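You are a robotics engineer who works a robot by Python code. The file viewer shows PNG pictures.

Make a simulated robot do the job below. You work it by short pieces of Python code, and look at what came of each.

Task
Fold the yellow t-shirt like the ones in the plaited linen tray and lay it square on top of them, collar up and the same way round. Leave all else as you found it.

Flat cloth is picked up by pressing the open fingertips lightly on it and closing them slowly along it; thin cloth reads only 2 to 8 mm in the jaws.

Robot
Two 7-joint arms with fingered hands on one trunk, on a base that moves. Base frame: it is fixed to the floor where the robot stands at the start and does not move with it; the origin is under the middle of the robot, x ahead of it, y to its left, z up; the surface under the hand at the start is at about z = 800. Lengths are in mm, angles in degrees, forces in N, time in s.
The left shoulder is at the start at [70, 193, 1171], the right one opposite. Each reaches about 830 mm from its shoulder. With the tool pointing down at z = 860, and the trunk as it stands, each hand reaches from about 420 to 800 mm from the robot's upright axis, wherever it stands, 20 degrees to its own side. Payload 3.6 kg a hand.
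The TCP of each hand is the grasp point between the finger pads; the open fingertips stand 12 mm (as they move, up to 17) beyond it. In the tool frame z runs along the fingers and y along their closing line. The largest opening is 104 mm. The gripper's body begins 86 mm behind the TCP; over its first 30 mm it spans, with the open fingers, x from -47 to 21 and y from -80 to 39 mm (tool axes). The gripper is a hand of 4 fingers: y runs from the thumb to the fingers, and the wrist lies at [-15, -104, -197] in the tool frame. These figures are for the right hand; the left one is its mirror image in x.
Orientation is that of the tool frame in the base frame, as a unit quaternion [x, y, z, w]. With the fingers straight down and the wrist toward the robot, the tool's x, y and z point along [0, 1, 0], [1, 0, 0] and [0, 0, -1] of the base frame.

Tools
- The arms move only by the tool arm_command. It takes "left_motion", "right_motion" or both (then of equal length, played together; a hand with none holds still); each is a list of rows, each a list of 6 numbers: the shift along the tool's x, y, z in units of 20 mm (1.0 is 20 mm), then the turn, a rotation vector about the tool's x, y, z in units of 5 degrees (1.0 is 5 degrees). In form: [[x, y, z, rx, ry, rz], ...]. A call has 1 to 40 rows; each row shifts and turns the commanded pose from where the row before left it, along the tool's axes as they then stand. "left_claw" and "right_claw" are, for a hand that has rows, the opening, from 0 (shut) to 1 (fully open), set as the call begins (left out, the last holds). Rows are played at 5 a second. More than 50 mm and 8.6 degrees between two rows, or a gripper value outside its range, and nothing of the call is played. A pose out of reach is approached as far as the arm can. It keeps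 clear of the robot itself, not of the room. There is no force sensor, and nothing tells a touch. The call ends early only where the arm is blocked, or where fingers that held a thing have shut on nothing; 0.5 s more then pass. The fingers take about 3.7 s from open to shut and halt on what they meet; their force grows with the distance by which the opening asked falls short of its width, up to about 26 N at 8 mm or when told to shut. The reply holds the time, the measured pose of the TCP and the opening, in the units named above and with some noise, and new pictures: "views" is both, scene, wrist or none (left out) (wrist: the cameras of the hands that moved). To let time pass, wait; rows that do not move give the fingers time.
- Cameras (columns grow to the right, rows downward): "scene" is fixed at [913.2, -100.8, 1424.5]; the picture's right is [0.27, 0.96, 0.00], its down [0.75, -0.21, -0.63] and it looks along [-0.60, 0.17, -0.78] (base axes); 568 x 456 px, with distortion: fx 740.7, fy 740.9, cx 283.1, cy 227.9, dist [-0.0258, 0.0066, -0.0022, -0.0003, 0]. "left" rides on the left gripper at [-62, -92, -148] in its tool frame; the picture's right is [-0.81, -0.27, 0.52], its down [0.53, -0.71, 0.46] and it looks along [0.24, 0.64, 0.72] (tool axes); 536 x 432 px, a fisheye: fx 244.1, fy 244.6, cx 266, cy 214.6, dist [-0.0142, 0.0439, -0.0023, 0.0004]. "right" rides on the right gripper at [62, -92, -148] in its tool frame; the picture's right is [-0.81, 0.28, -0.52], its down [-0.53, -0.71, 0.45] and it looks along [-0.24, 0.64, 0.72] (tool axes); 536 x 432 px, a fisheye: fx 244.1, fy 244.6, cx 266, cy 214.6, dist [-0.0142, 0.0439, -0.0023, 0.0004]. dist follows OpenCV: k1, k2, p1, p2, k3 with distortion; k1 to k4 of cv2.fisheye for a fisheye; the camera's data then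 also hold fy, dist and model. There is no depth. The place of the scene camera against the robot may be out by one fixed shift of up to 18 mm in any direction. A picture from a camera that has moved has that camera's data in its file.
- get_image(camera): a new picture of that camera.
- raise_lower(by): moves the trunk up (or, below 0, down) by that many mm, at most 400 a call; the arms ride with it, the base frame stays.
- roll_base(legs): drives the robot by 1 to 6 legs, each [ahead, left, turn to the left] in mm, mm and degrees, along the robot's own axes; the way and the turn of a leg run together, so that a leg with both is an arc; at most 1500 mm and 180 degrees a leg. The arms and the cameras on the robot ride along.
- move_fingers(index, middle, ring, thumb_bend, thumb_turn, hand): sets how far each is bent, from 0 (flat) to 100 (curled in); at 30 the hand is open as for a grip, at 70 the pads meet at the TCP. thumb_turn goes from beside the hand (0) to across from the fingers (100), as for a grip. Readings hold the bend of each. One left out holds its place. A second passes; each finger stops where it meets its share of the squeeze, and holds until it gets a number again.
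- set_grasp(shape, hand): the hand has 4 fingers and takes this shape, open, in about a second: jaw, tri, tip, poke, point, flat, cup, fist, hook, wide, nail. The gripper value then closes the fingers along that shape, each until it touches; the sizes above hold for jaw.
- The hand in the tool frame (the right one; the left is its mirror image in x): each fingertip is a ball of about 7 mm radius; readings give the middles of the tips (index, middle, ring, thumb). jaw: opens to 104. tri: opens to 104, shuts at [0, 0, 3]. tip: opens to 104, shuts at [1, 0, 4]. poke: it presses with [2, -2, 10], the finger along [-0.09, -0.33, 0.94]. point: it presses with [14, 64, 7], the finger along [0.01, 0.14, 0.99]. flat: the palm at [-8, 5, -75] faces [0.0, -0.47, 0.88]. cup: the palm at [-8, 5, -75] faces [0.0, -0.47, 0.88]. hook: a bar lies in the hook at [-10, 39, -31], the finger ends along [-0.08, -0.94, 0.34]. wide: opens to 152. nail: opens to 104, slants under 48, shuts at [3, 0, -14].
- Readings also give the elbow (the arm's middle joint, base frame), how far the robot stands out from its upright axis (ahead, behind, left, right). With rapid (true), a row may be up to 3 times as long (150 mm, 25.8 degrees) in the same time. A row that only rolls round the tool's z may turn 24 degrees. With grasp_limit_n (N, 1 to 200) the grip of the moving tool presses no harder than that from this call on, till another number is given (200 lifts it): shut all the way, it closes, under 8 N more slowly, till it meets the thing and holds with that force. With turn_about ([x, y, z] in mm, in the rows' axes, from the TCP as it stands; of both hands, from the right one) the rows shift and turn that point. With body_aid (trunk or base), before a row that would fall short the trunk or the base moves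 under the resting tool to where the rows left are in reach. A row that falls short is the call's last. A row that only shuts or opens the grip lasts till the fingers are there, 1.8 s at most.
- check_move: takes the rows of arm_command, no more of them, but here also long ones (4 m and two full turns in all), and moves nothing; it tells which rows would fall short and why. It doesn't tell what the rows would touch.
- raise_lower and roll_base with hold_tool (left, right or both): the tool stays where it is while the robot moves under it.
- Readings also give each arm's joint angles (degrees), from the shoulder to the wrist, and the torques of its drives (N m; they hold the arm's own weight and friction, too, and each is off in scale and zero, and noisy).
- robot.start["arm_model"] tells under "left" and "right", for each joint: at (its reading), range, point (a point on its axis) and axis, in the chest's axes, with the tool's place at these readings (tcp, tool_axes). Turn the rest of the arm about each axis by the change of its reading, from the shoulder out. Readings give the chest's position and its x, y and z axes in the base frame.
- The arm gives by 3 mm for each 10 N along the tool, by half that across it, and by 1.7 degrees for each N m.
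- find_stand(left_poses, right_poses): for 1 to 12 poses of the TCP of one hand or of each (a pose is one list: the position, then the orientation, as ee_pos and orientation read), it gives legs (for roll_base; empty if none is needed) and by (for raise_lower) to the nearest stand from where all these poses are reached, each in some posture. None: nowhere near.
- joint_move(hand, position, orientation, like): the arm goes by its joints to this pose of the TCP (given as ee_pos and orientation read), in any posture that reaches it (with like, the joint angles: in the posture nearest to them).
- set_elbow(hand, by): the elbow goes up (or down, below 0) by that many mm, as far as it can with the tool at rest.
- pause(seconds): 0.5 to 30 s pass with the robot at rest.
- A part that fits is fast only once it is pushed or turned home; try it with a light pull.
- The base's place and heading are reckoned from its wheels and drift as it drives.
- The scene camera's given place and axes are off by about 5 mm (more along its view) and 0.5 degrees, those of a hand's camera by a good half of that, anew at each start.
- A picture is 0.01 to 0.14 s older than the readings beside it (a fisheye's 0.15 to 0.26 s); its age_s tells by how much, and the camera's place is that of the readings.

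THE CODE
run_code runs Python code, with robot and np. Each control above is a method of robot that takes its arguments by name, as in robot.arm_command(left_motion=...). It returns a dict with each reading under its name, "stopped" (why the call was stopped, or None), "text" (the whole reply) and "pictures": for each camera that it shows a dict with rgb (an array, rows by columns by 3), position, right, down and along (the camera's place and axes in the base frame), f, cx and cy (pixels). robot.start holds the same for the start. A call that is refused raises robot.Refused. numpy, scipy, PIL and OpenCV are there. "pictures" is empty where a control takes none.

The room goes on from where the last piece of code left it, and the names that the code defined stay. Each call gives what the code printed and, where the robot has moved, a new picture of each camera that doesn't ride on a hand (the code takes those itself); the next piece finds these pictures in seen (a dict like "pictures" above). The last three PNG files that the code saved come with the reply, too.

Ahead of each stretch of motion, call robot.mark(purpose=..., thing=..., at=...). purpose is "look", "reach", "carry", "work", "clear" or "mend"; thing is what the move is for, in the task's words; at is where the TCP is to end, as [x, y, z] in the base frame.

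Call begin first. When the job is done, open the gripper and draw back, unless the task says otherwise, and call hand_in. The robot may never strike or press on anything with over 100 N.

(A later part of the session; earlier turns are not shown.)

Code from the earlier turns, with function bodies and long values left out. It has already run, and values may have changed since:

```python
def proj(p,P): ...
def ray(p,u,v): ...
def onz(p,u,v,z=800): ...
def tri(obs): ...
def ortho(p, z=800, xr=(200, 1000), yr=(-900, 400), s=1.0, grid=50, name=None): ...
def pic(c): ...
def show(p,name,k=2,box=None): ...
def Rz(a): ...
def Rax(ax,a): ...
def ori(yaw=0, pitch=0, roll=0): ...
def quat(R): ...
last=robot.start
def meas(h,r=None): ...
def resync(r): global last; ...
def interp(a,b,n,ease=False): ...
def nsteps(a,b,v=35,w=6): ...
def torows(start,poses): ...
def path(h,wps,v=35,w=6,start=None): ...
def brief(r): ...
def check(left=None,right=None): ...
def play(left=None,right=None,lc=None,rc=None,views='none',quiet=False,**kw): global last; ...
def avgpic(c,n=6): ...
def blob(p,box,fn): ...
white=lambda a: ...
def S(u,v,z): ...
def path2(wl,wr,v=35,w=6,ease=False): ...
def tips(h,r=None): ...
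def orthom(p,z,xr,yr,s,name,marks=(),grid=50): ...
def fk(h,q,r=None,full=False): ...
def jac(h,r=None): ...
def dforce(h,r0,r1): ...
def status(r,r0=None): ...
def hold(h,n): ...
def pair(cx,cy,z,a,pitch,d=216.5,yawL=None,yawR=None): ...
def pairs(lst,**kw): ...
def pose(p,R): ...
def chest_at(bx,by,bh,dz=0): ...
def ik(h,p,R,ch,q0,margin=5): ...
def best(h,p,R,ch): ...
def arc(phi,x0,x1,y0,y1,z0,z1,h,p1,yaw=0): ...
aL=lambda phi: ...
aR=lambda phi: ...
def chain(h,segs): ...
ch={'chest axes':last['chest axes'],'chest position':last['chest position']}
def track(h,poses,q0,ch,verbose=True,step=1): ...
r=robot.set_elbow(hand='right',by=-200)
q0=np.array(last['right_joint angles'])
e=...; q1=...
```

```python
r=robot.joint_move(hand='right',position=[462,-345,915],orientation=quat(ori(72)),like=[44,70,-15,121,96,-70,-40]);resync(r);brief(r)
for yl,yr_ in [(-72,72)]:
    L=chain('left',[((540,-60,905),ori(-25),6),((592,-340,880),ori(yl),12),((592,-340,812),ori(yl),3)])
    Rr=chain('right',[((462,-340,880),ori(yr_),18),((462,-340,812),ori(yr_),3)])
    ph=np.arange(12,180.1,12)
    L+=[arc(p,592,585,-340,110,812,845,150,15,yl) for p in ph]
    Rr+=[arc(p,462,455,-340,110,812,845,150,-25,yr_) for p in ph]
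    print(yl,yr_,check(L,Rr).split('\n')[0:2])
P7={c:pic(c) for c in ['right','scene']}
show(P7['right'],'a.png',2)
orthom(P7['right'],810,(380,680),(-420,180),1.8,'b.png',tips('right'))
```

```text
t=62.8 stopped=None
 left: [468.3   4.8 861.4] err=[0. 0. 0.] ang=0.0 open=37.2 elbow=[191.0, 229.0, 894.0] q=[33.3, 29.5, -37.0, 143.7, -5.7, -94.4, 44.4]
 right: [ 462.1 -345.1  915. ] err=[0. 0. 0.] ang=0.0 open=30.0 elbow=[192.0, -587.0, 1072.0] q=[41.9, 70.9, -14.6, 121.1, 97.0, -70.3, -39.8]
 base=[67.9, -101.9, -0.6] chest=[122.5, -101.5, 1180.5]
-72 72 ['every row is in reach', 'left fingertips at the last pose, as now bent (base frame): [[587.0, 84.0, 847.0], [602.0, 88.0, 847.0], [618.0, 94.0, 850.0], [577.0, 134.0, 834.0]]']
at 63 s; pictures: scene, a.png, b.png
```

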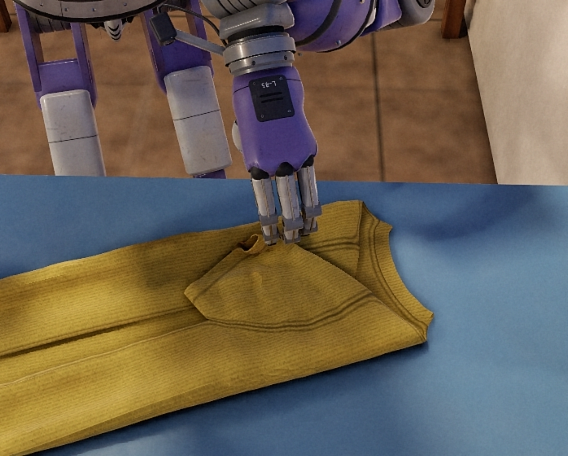

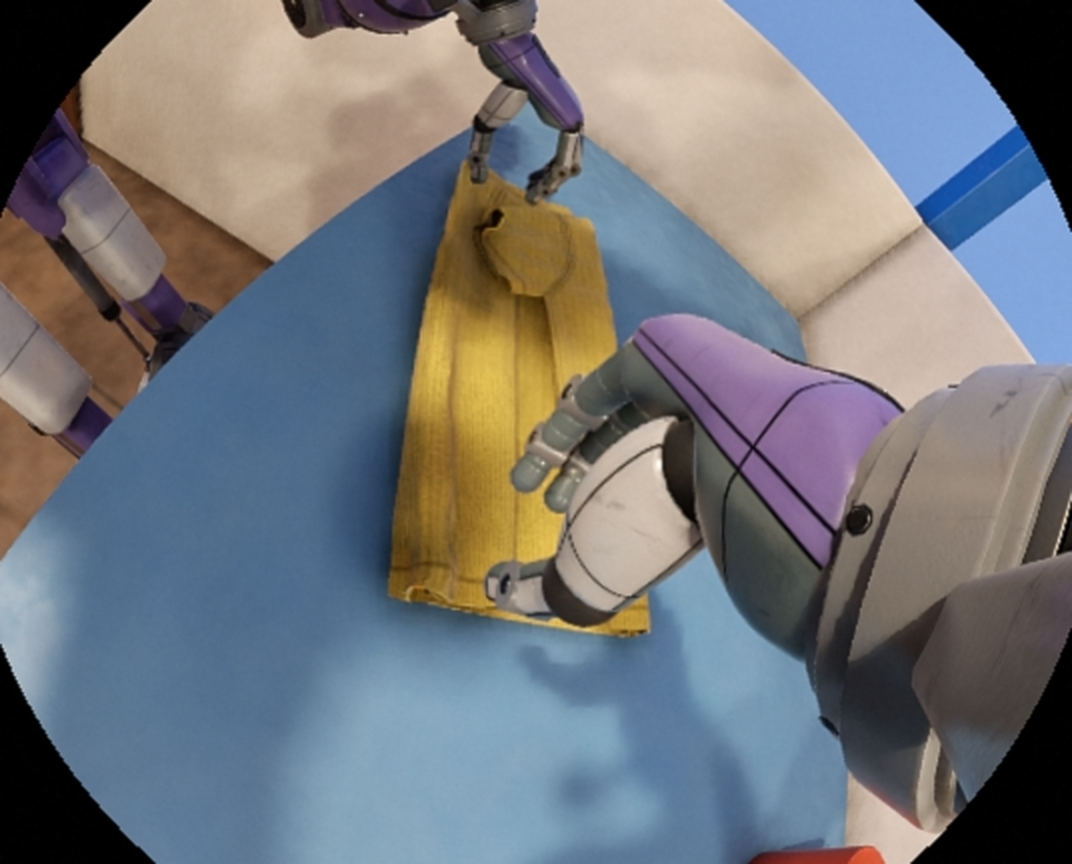

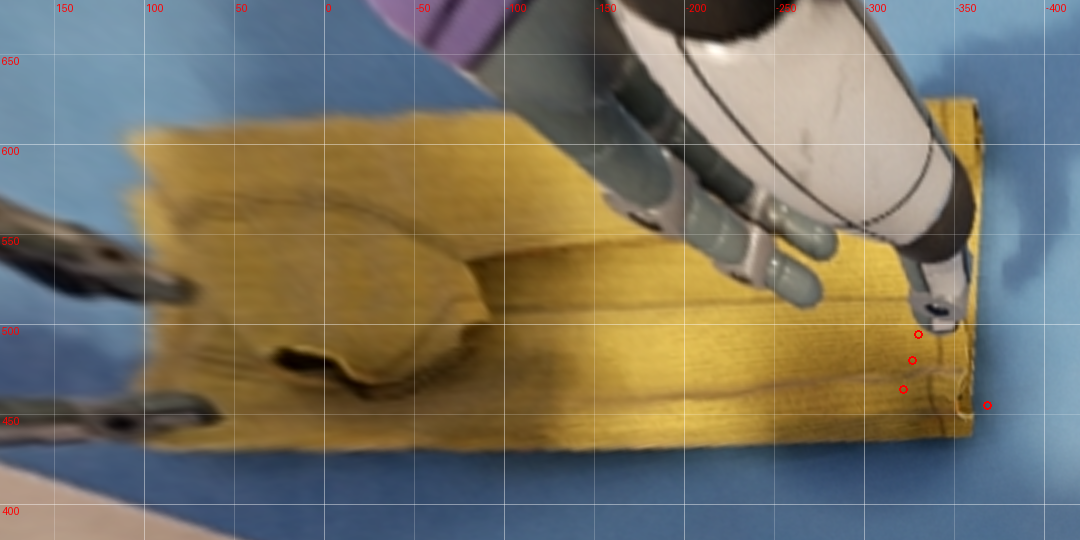

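```python
def playc(L=None,Rr=None,**kw):
    t=check(L,Rr)
    if not t.startswith('every row'): print('NOT PLAYED:',t); return None
    return play(L,Rr,**kw)
robot.mark(purpose='reach',thing='yellow t-shirt, hem corners',at=[595,-345,811])
L=chain('left',[((535,-55,900),ori(-22),5),((595,-330,885),ori(-76,-3),11),((595,-346,850),ori(-78,-3),2),((595,-346,822),ori(-78,-3),2),((595,-346,811),ori(-78,-3),2)])
Rr=chain('right',[((462,-343,885),ori(78,6),16),((461,-340,850),ori(78,6),2),((461,-340,822),ori(78,6),2),((461,-340,811),ori(78,6),2)])
r=playc(L,Rr,lc=0.41,rc=0.41)
status(last)
P8={c:pic(c) for c in ['left','right']}
show(P8['left'],'a.png',3,box=(180,150,440,400));show(P8['right'],'b.png',3,box=(100,150,360,400))
```

```text
t=67.4 stopped=None
 left: [ 592.5 -347.   813.3] err=[-2.5 -1.   2.3] ang=0.4 open=42.6 elbow=[410.0, -30.0, 1065.0] q=[95.7, -17.3, -82.2, 38.6, 81.5, -51.3, -28.5]
 right: [ 461.6 -340.2  815. ] err=[ 0.6 -0.2  4. ] ang=0.2 open=41.8 elbow=[181.0, -566.0, 1020.0] q=[33.4, 62.1, -18.3, 109.5, 96.6, -64.8, -61.3]
 base=[67.9, -101.9, -0.6] chest=[121.6, -101.2, 1180.4]
  left [ 592.5 -347.   813.3] err [-2.5 -1.   2.3] open 42.6 tipz [808.1 807.6 810.8 811.4] F 
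  right [ 461.6 -340.2  815. ] err [ 0.6 -0.2  4. ] open 41.8 tipz [813.8 814.4 816.8 809.1] F
at 67 s; pictures: scene, a.png, b.png
```

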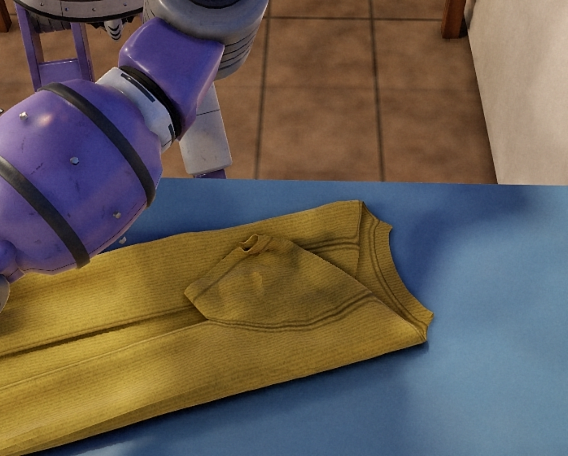

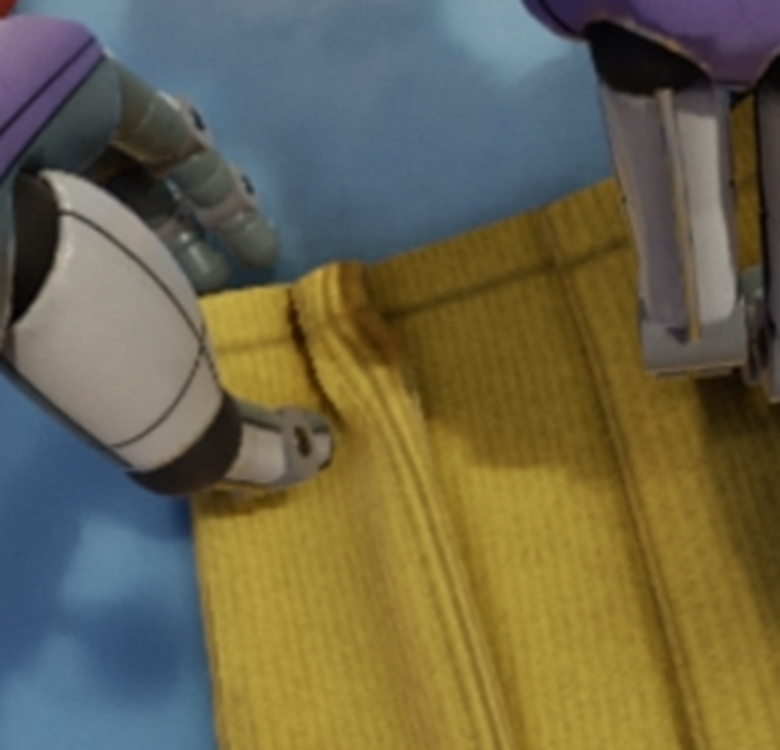

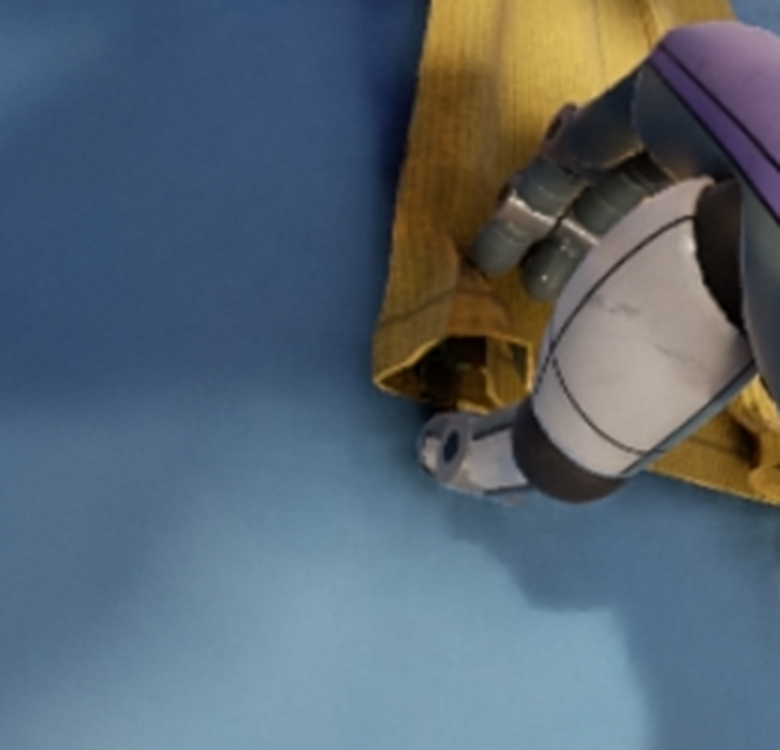

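```python
robot.mark(purpose='work',thing='yellow t-shirt, pinch the hem corners',at=[597,-337,811])
L=chain('left',[((595,-345,810.3),ori(-78,-1.5),1),((597,-337,810.3),ori(-78,-1.5),6),((597,-337,810.3),ori(-78,-1.5),3)])
Rr=chain('right',[((461,-339,810.3),ori(78,1.5),1),((463,-331,810.3),ori(78,1.5),6),((463,-331,810.3),ori(78,1.5),3)])
r=playc(L,Rr,lc=0,rc=0)
status(last);print(r['left_fingertips'],r['right_fingertips'])
P8={c:pic(c) for c in ['left','right']}
show(P8['left'],'a.png',3,box=(180,150,440,400));show(P8['right'],'b.png',3,box=(100,150,360,400))
```

```text
t=69.9 stopped=None
 left: [ 594.2 -337.6  814.1] err=[-2.8 -0.6  3.8] ang=0.5 open=0.0 elbow=[415.0, -11.0, 1060.0] q=[95.2, -13.6, -82.1, 44.0, 80.7, -50.4, -27.1]
 right: [ 463.5 -329.7  814.6] err=[0.5 1.3 4.3] ang=0.5 open=0.0 elbow=[192.0, -561.0, 1016.0] q=[37.5, 60.8, -21.9, 111.7, 90.4, -66.7, -55.0]
 base=[67.9, -101.9, -0.6] chest=[121.5, -100.6, 1180.2]
  left [ 594.2 -337.6  814.1] err [-2.8 -0.6  3.8] open 0.0 tipz [810.1 810.3 813.3 811.7] F 
  right [ 463.5 -329.7  814.6] err [0.5 1.3 4.3] open 0.0 tipz [810.7 811.2 814.9 810.5] F 
[[-6.1, 4.5, 3.9], [10.5, 3.3, 3.7], [26.6, 0.3, 0.8], [-0.1, -11.8, 2.7]] [[4.8, 8.6, 4.2], [-10.5, 8.0, 3.7], [-28.2, 0.4, -0.3], [-1.0, -4.8, 3.9]]
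at 70 s; pictures: scene, a.png, b.png
```

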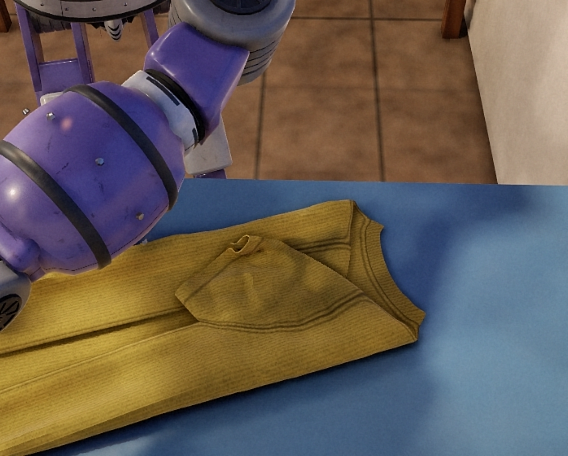

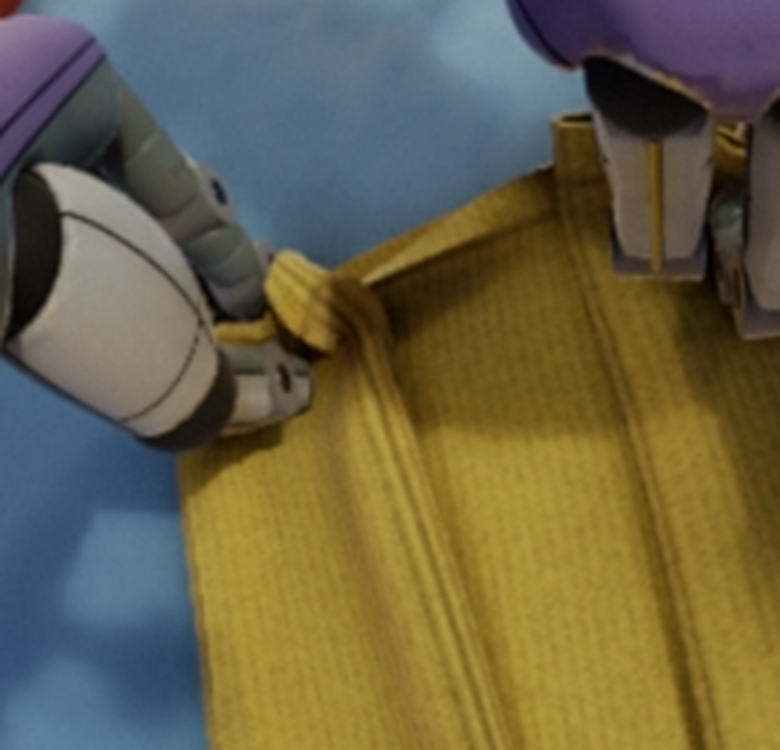

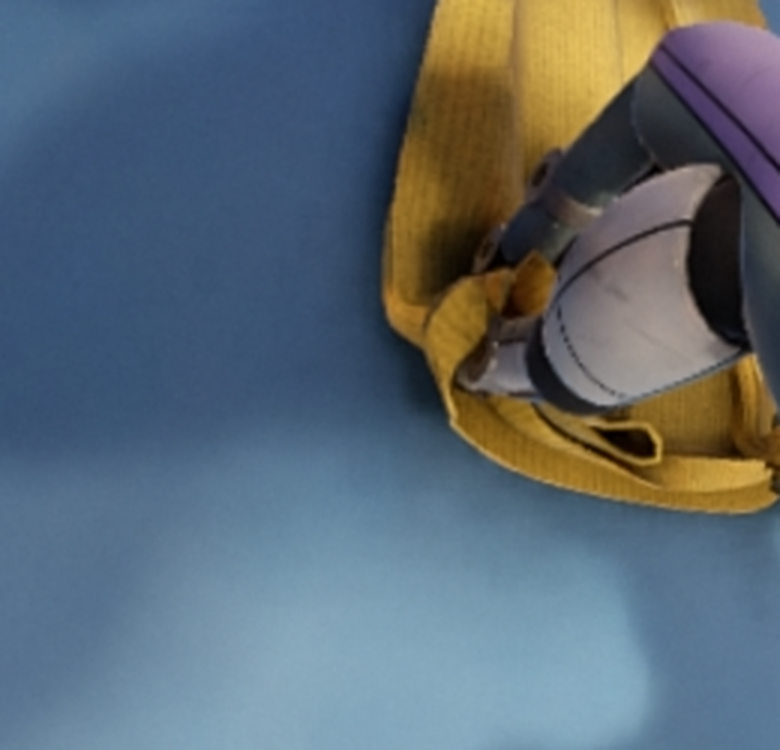

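```python
def harc(phi,x0,x1,y0,y1,z0,z1,h,p0,p1,yaw):
    t=(1-np.cos(np.radians(phi)))/2
    return (np.array([x0+(x1-x0)*t,y0+(y1-y0)*t,z0+(z1-z0)*phi/180+h*np.sin(np.radians(phi))]),ori(yaw,p0+(p1-p0)*min(1,phi/150)))
hL=lambda phi:harc(phi,597,587,-337,95,812,850,165,-1.5,25,-78)
hR=lambda phi:harc(phi,463,452,-331,98,812,850,165,1.5,-28,78)
ph=np.arange(6,180.1,6)
print(check([hL(p) for p in ph],[hR(p) for p in ph]).split('\n')[0])
robot.mark(purpose='work',thing='yellow t-shirt, fold the hem up to the shoulders',at=[452,98,850])
r=playc([hL(p) for p in ph[:6]],[hR(p) for p in ph[:6]])
P9={c:pic(c) for c in ['left','right']}
show(P9['left'],'a.png',2);show(P9['right'],'b.png',2)
```

```text
every row is in reach
t=75.2 stopped=None
 left: [ 594.3 -296.2  917.2] err=[-1.7 -0.5  0.6] ang=0.3 open=0.0 elbow=[445.0, 78.0, 1098.0] q=[103.4, 3.1, -80.8, 71.1, 83.8, -52.3, -14.9]
 right: [ 461.7 -290.2  916.7] err=[-0.2 -0.2  0.1] ang=0.2 open=0.0 elbow=[249.0, -552.0, 1030.0] q=[57.4, 57.8, -26.3, 124.0, 86.5, -83.8, -30.1]
 base=[67.9, -101.9, -0.6] chest=[122.3, -101.6, 1180.6]
at 76 s; pictures: scene, a.png, b.png
```

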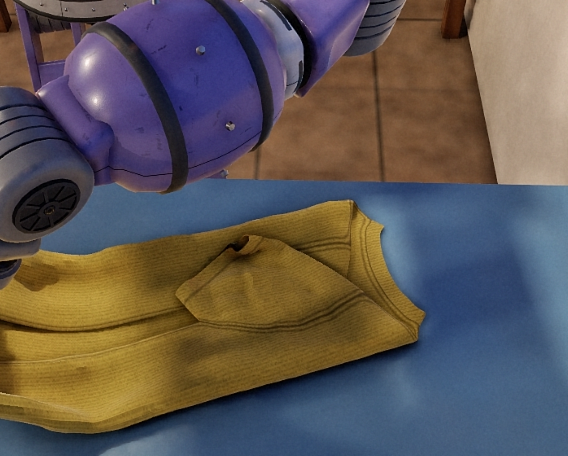

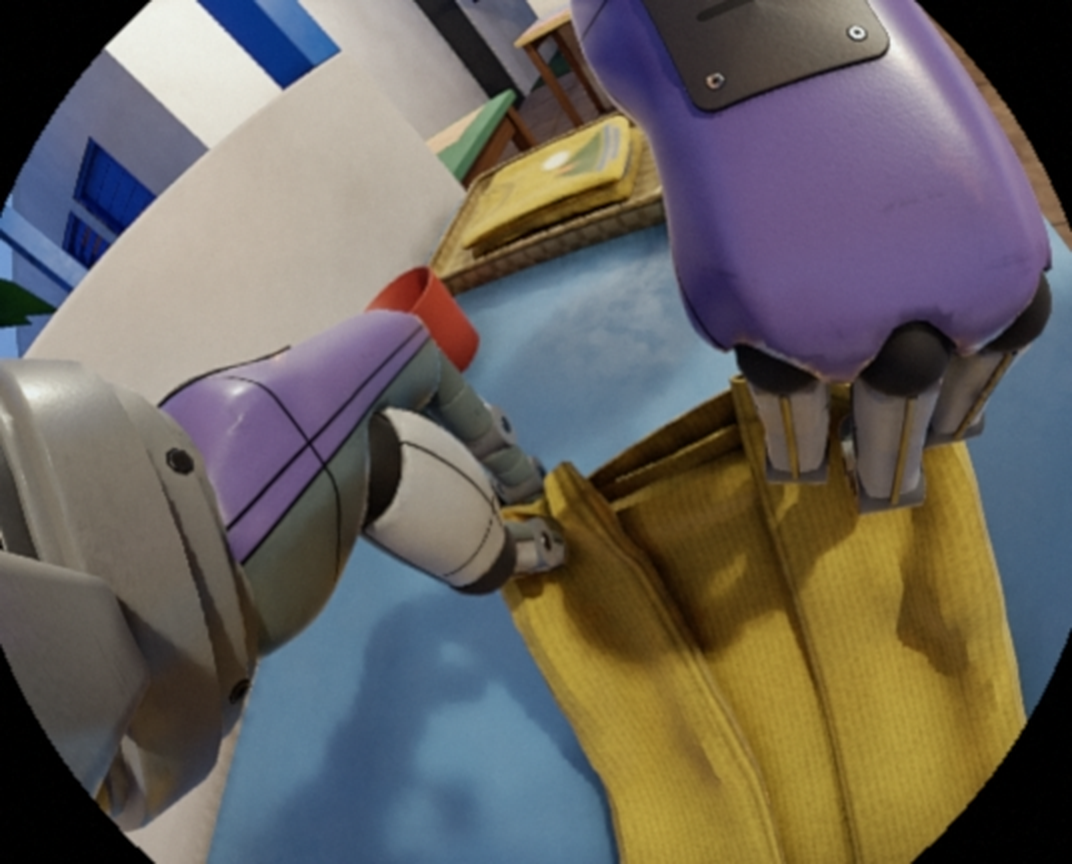

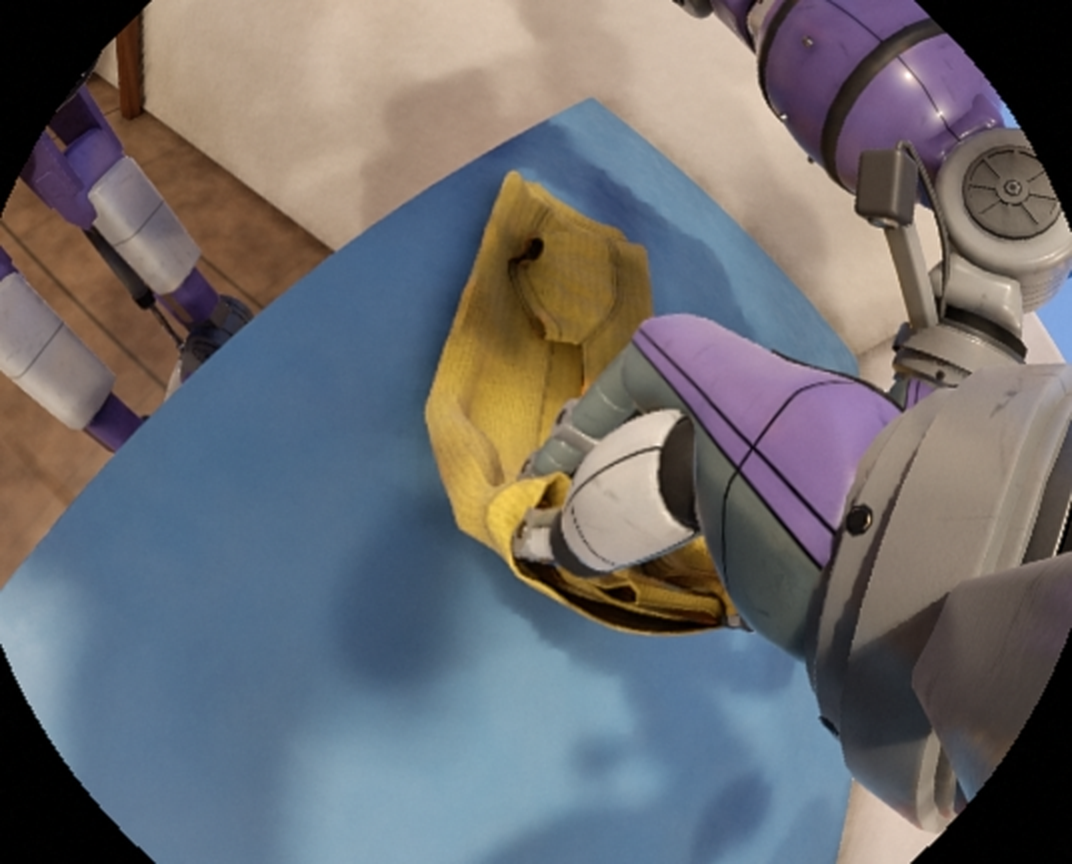

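```python
hL2=lambda phi:harc(phi,597,587,-337,90,812,850,165,-1.5,25,-78)
hR2=lambda phi:harc(phi,463,452,-331,92,812,850,165,1.5,-28,78)
r=playc([hL2(p) for p in ph[6:27]],[hR2(p) for p in ph[6:27]])
P9={c:pic(c) for c in ['left','right']}
show(P9['left'],'a.png',2);show(P9['right'],'b.png',2)
```

```text
t=81.5 stopped=None
 left: [587.6  79.7 896.1] err=[ 0.4  0.1 -1.1] ang=0.5 open=0.0 elbow=[291.0, 341.0, 1058.0] q=[75.6, 57.6, -54.5, 86.1, 128.0, -58.8, -75.5]
 right: [453.   82.4 896.9] err=[ 0.7  0.8 -0.3] ang=0.4 open=0.0 elbow=[437.0, -209.0, 1119.0] q=[107.8, -10.6, -88.6, 79.1, 78.1, -82.2, 11.6]
 base=[67.9, -101.9, -0.6] chest=[122.5, -101.3, 1180.6]
at 82 s; pictures: scene, a.png, b.png
```

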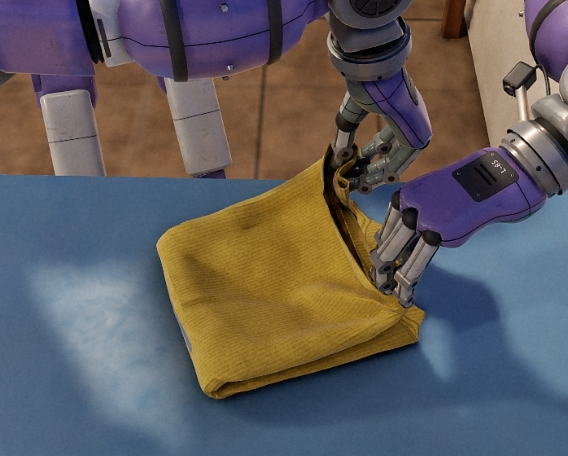

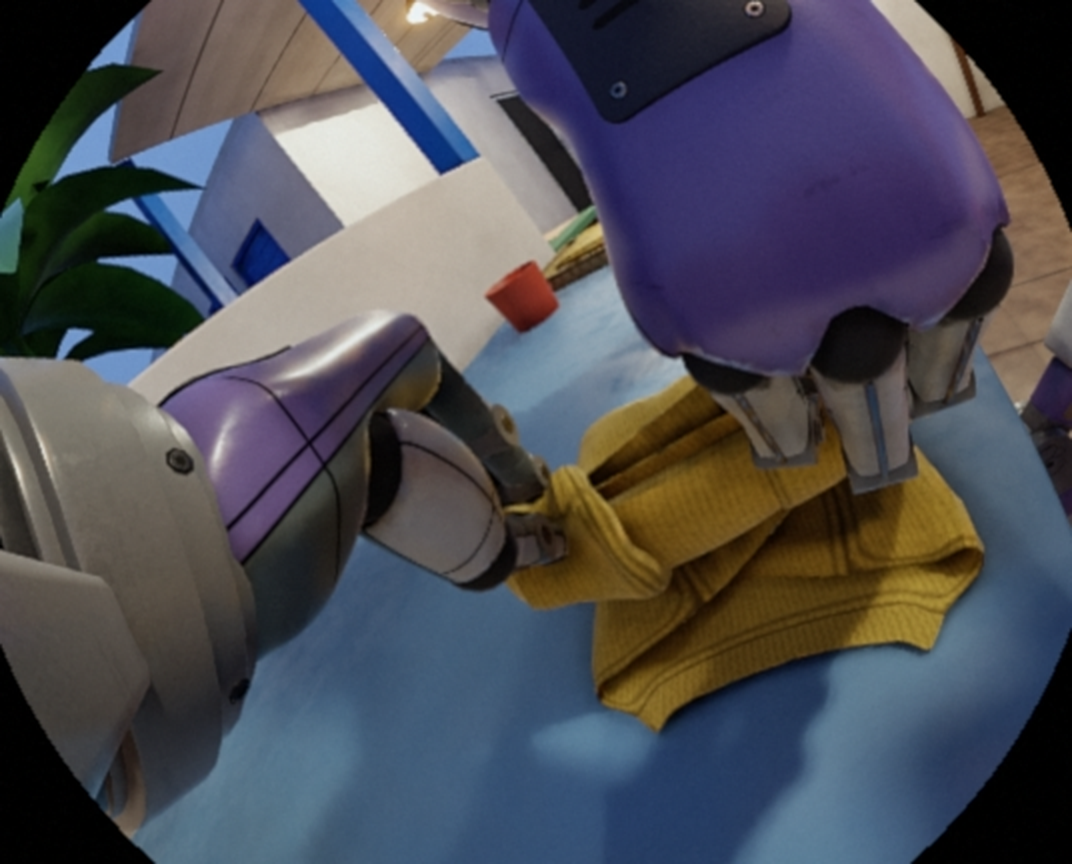

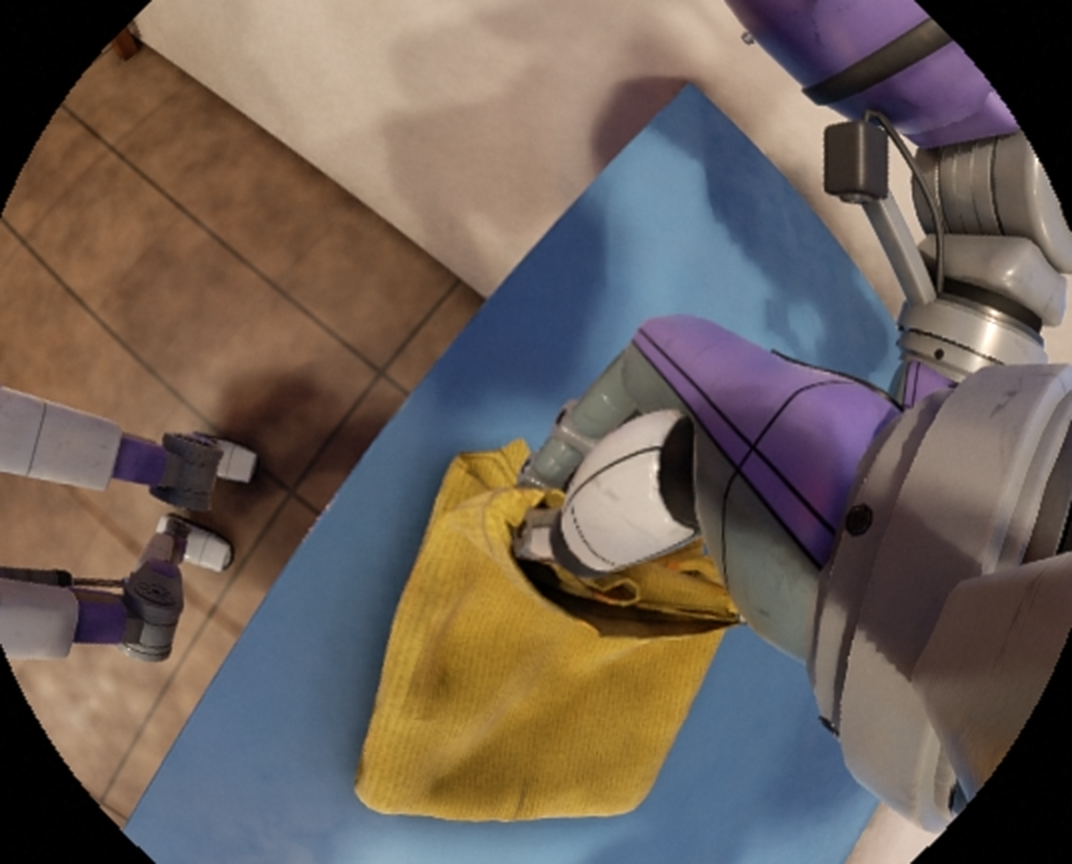

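```python
L=chain('left',[((587,94,865),ori(-78,28),2),((587,100,834),ori(-78,30),3)])
Rr=chain('right',[((451,96,865),ori(78,-29),2),((450,102,834),ori(78,-30),3)])
r=playc(L,Rr)
P9={c:pic(c) for c in ['left','right','scene']}
orthom(P9['scene'],822,(380,680),(-180,180),3,'a.png',list(tips('left'))+list(tips('right')))
show(P9['left'],'b.png',2);show(P9['right'],'c.png',2)
```

```text
t=86.6 stopped=None
 left: [586.8  99.6 833.3] err=[-0.2 -0.4 -0.7] ang=0.4 open=0.0 elbow=[286.0, 328.0, 1026.0] q=[67.8, 53.6, -52.3, 73.9, 136.0, -61.7, -92.7]
 right: [450.1 102.6 833.9] err=[ 0.1  0.6 -0.1] ang=0.3 open=0.0 elbow=[417.0, -175.0, 1088.0] q=[101.6, -17.1, -93.6, 67.7, 74.2, -78.6, 7.9]
 base=[67.9, -101.9, -0.6] chest=[122.3, -101.3, 1180.2]
at 87 s; pictures: scene, a.png, b.png, c.png
```

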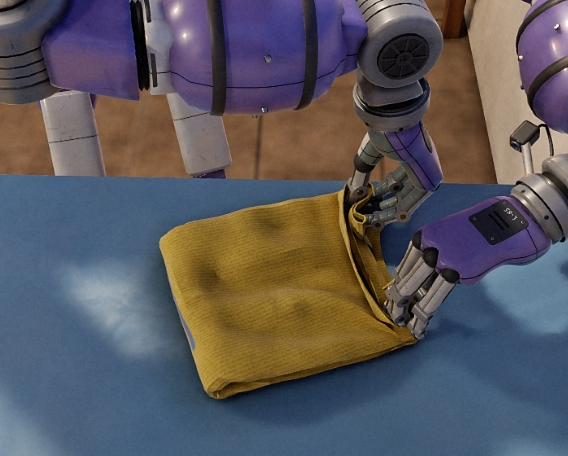

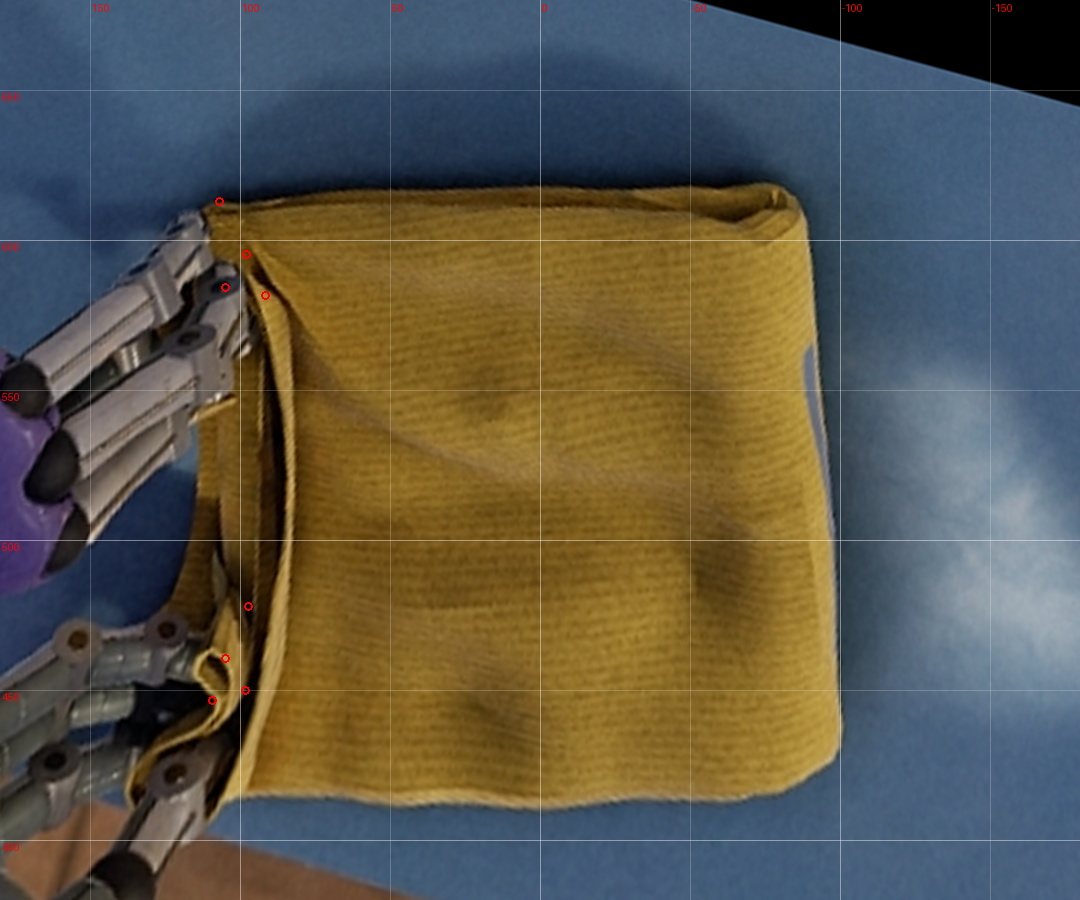

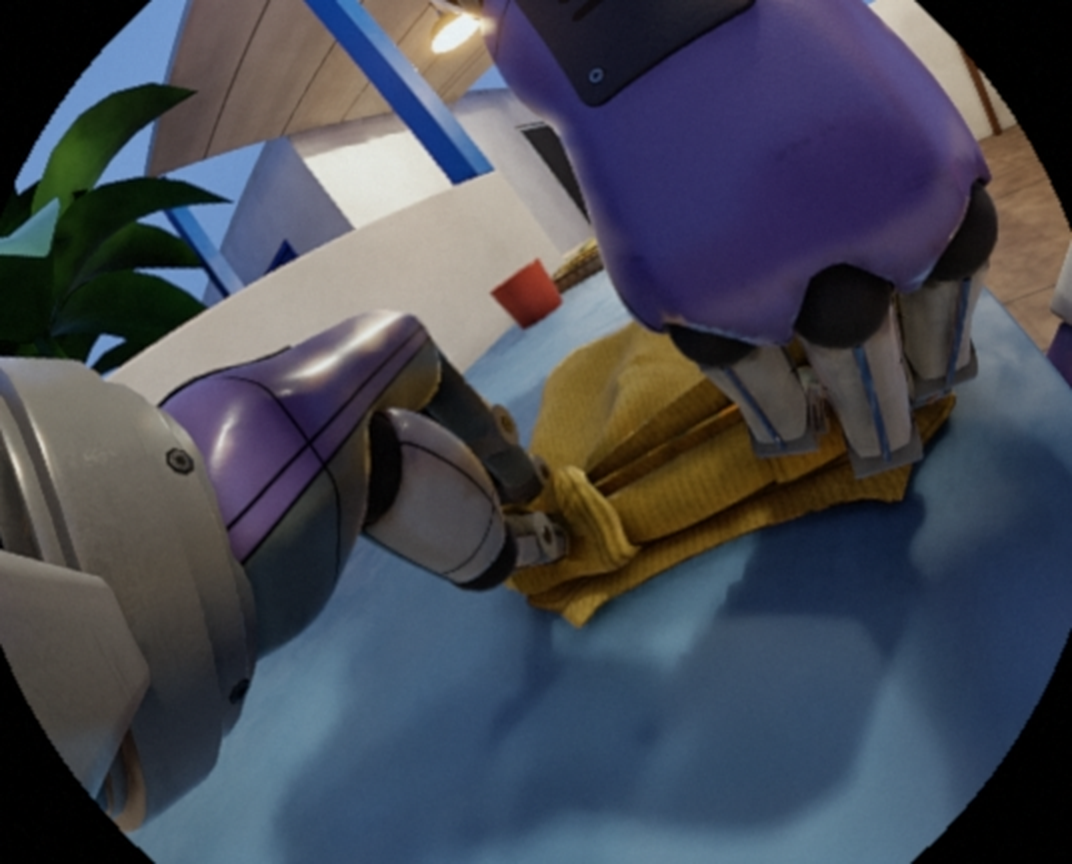

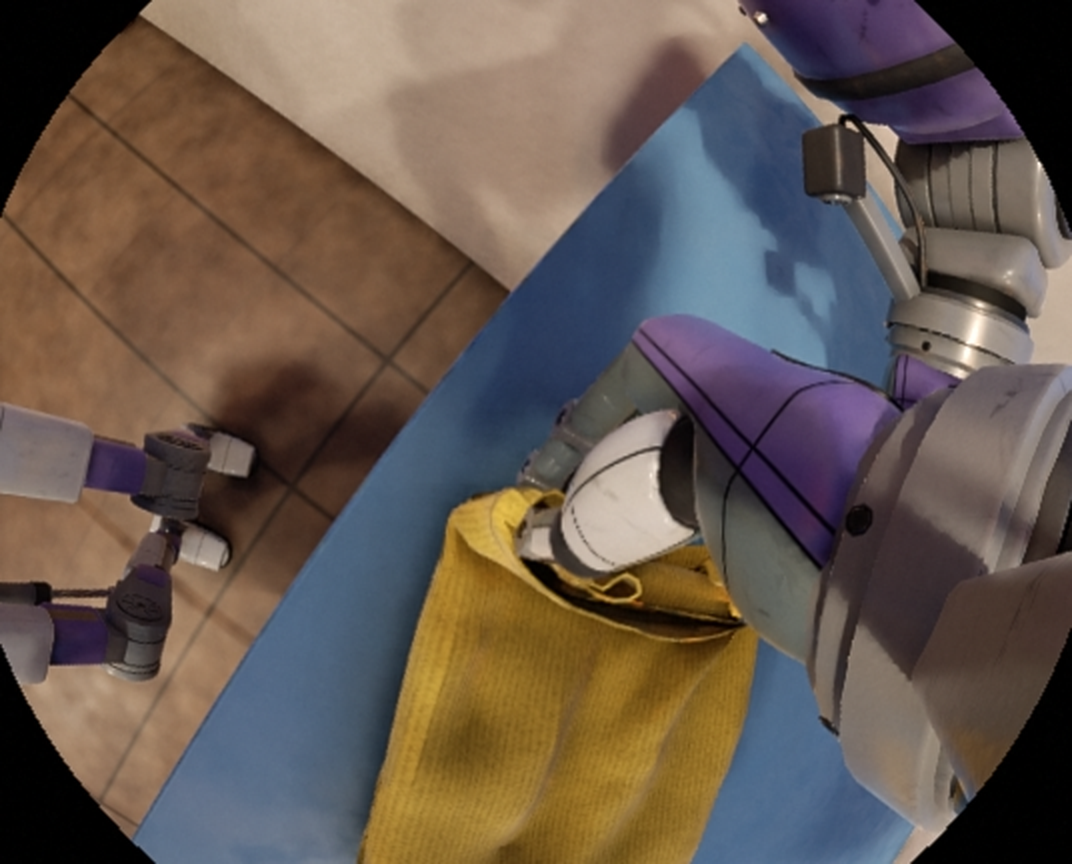

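```python
show(P9['scene'],'a.png',6,box=(300,170,440,360))
show(P9['right'],'b.png',6,box=(210,220,390,350))
show(P9['left'],'c.png',4,box=(240,150,490,330))
```

```text
at 87 s; pictures: a.png, b.png, c.png
```

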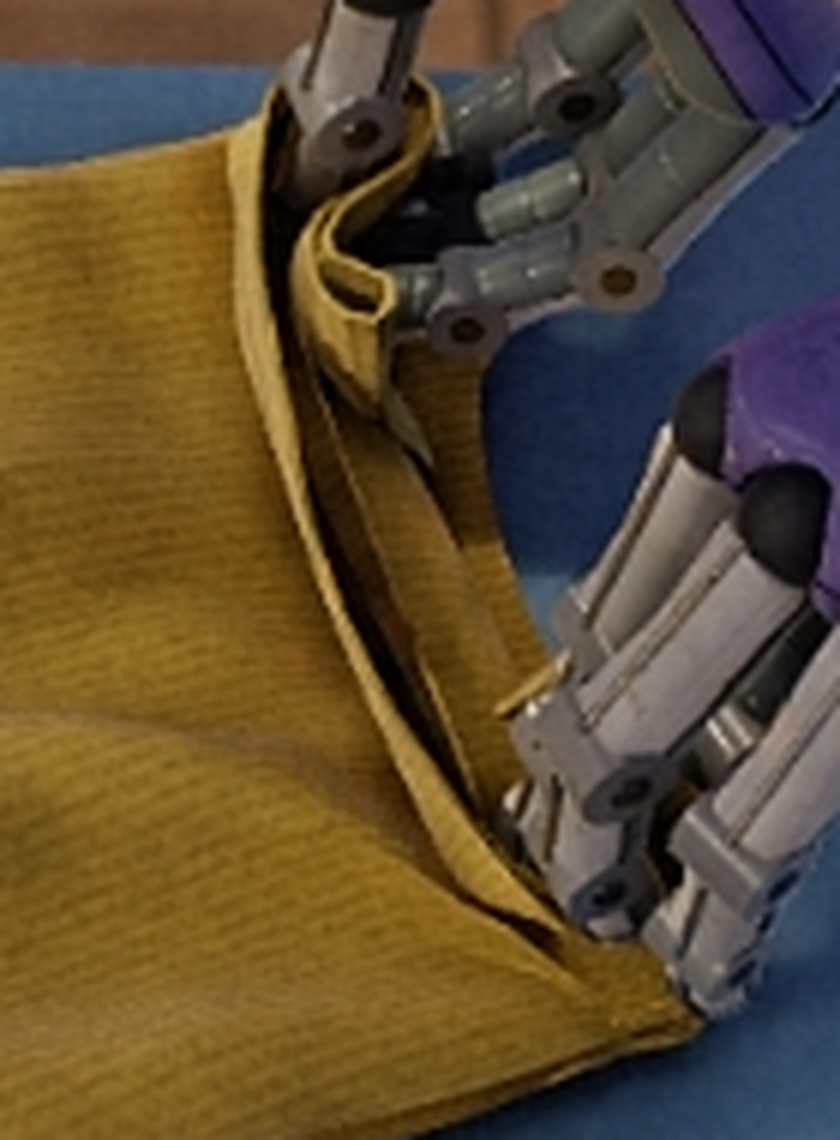

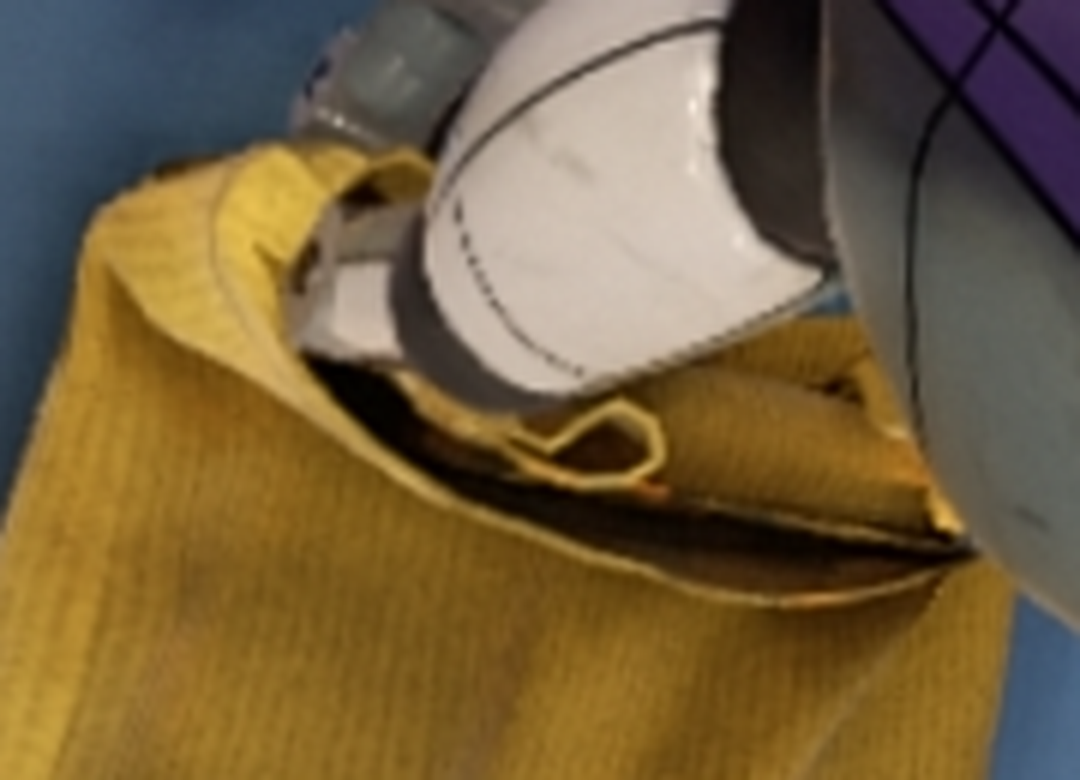

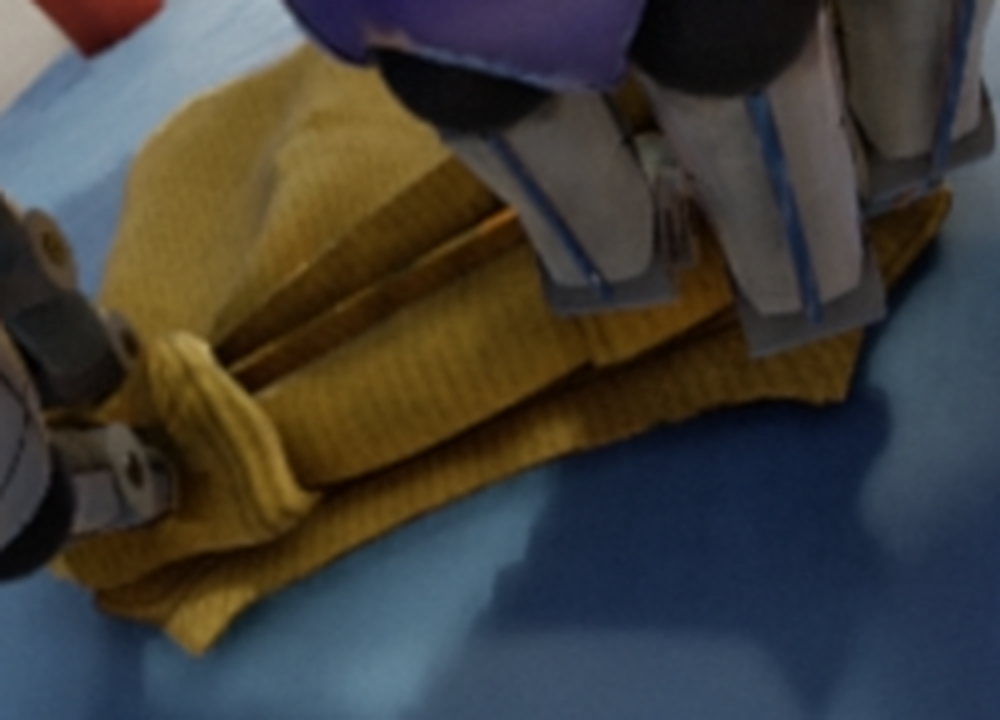

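```python
L=chain('left',[((587,76,872),ori(-78,35),3),((587,72,858),ori(-78,38),2),((587,80,835),ori(-78,42),3)])
Rr=chain('right',[((452,76,872),ori(78,-32),3),((452,72,858),ori(78,-33),2),((452,80,833),ori(78,-35),3)])
r=playc(L,Rr)
if r:
    P9={c:pic(c) for c in ['left','right','scene']}
    orthom(P9['scene'],822,(380,680),(-180,180),3,'a.png',list(tips('left'))+list(tips('right')))
    show(P9['left'],'b.png',2)
L=chain('left',[((587,82,837),ori(-78,42),3),((587,125,838),ori(-78,40),4),((587,135,900),ori(-78,25),3)])
Rr=chain('right',[((452,82,835),ori(78,-35),3),((452,122,836),ori(72,-30),4),((455,120,900),ori(62,-25),3)])
print(check(L,Rr))
```

```text
t=88.7 stopped=None
 left: [587.3  79.3 835.1] err=[ 0.3 -0.7  0.1] ang=0.4 open=0.0 elbow=[284.0, 309.0, 997.0] q=[62.2, 48.1, -45.4, 67.9, 143.4, -66.9, -100.9]
 right: [452.2  80.  833.3] err=[0.2 0.  0.3] ang=0.3 open=0.0 elbow=[419.0, -179.0, 1087.0] q=[101.6, -16.4, -93.6, 67.3, 75.1, -82.9, 6.8]
 base=[67.9, -101.9, -0.6] chest=[122.4, -101.4, 1180.2]
every row is in reach
left fingertips at the last pose, as now bent (base frame): [[582.0, 127.0, 897.0], [596.0, 132.0, 897.0], [614.0, 141.0, 899.0], [584.0, 140.0, 893.0]]
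right fingertips at the last pose, as now bent (base frame): [[454.0, 127.0, 892.0], [467.0, 120.0, 893.0], [481.0, 108.0, 899.0], [454.0, 115.0, 898.0]]
at 89 s; pictures: scene, a.png, b.png
```

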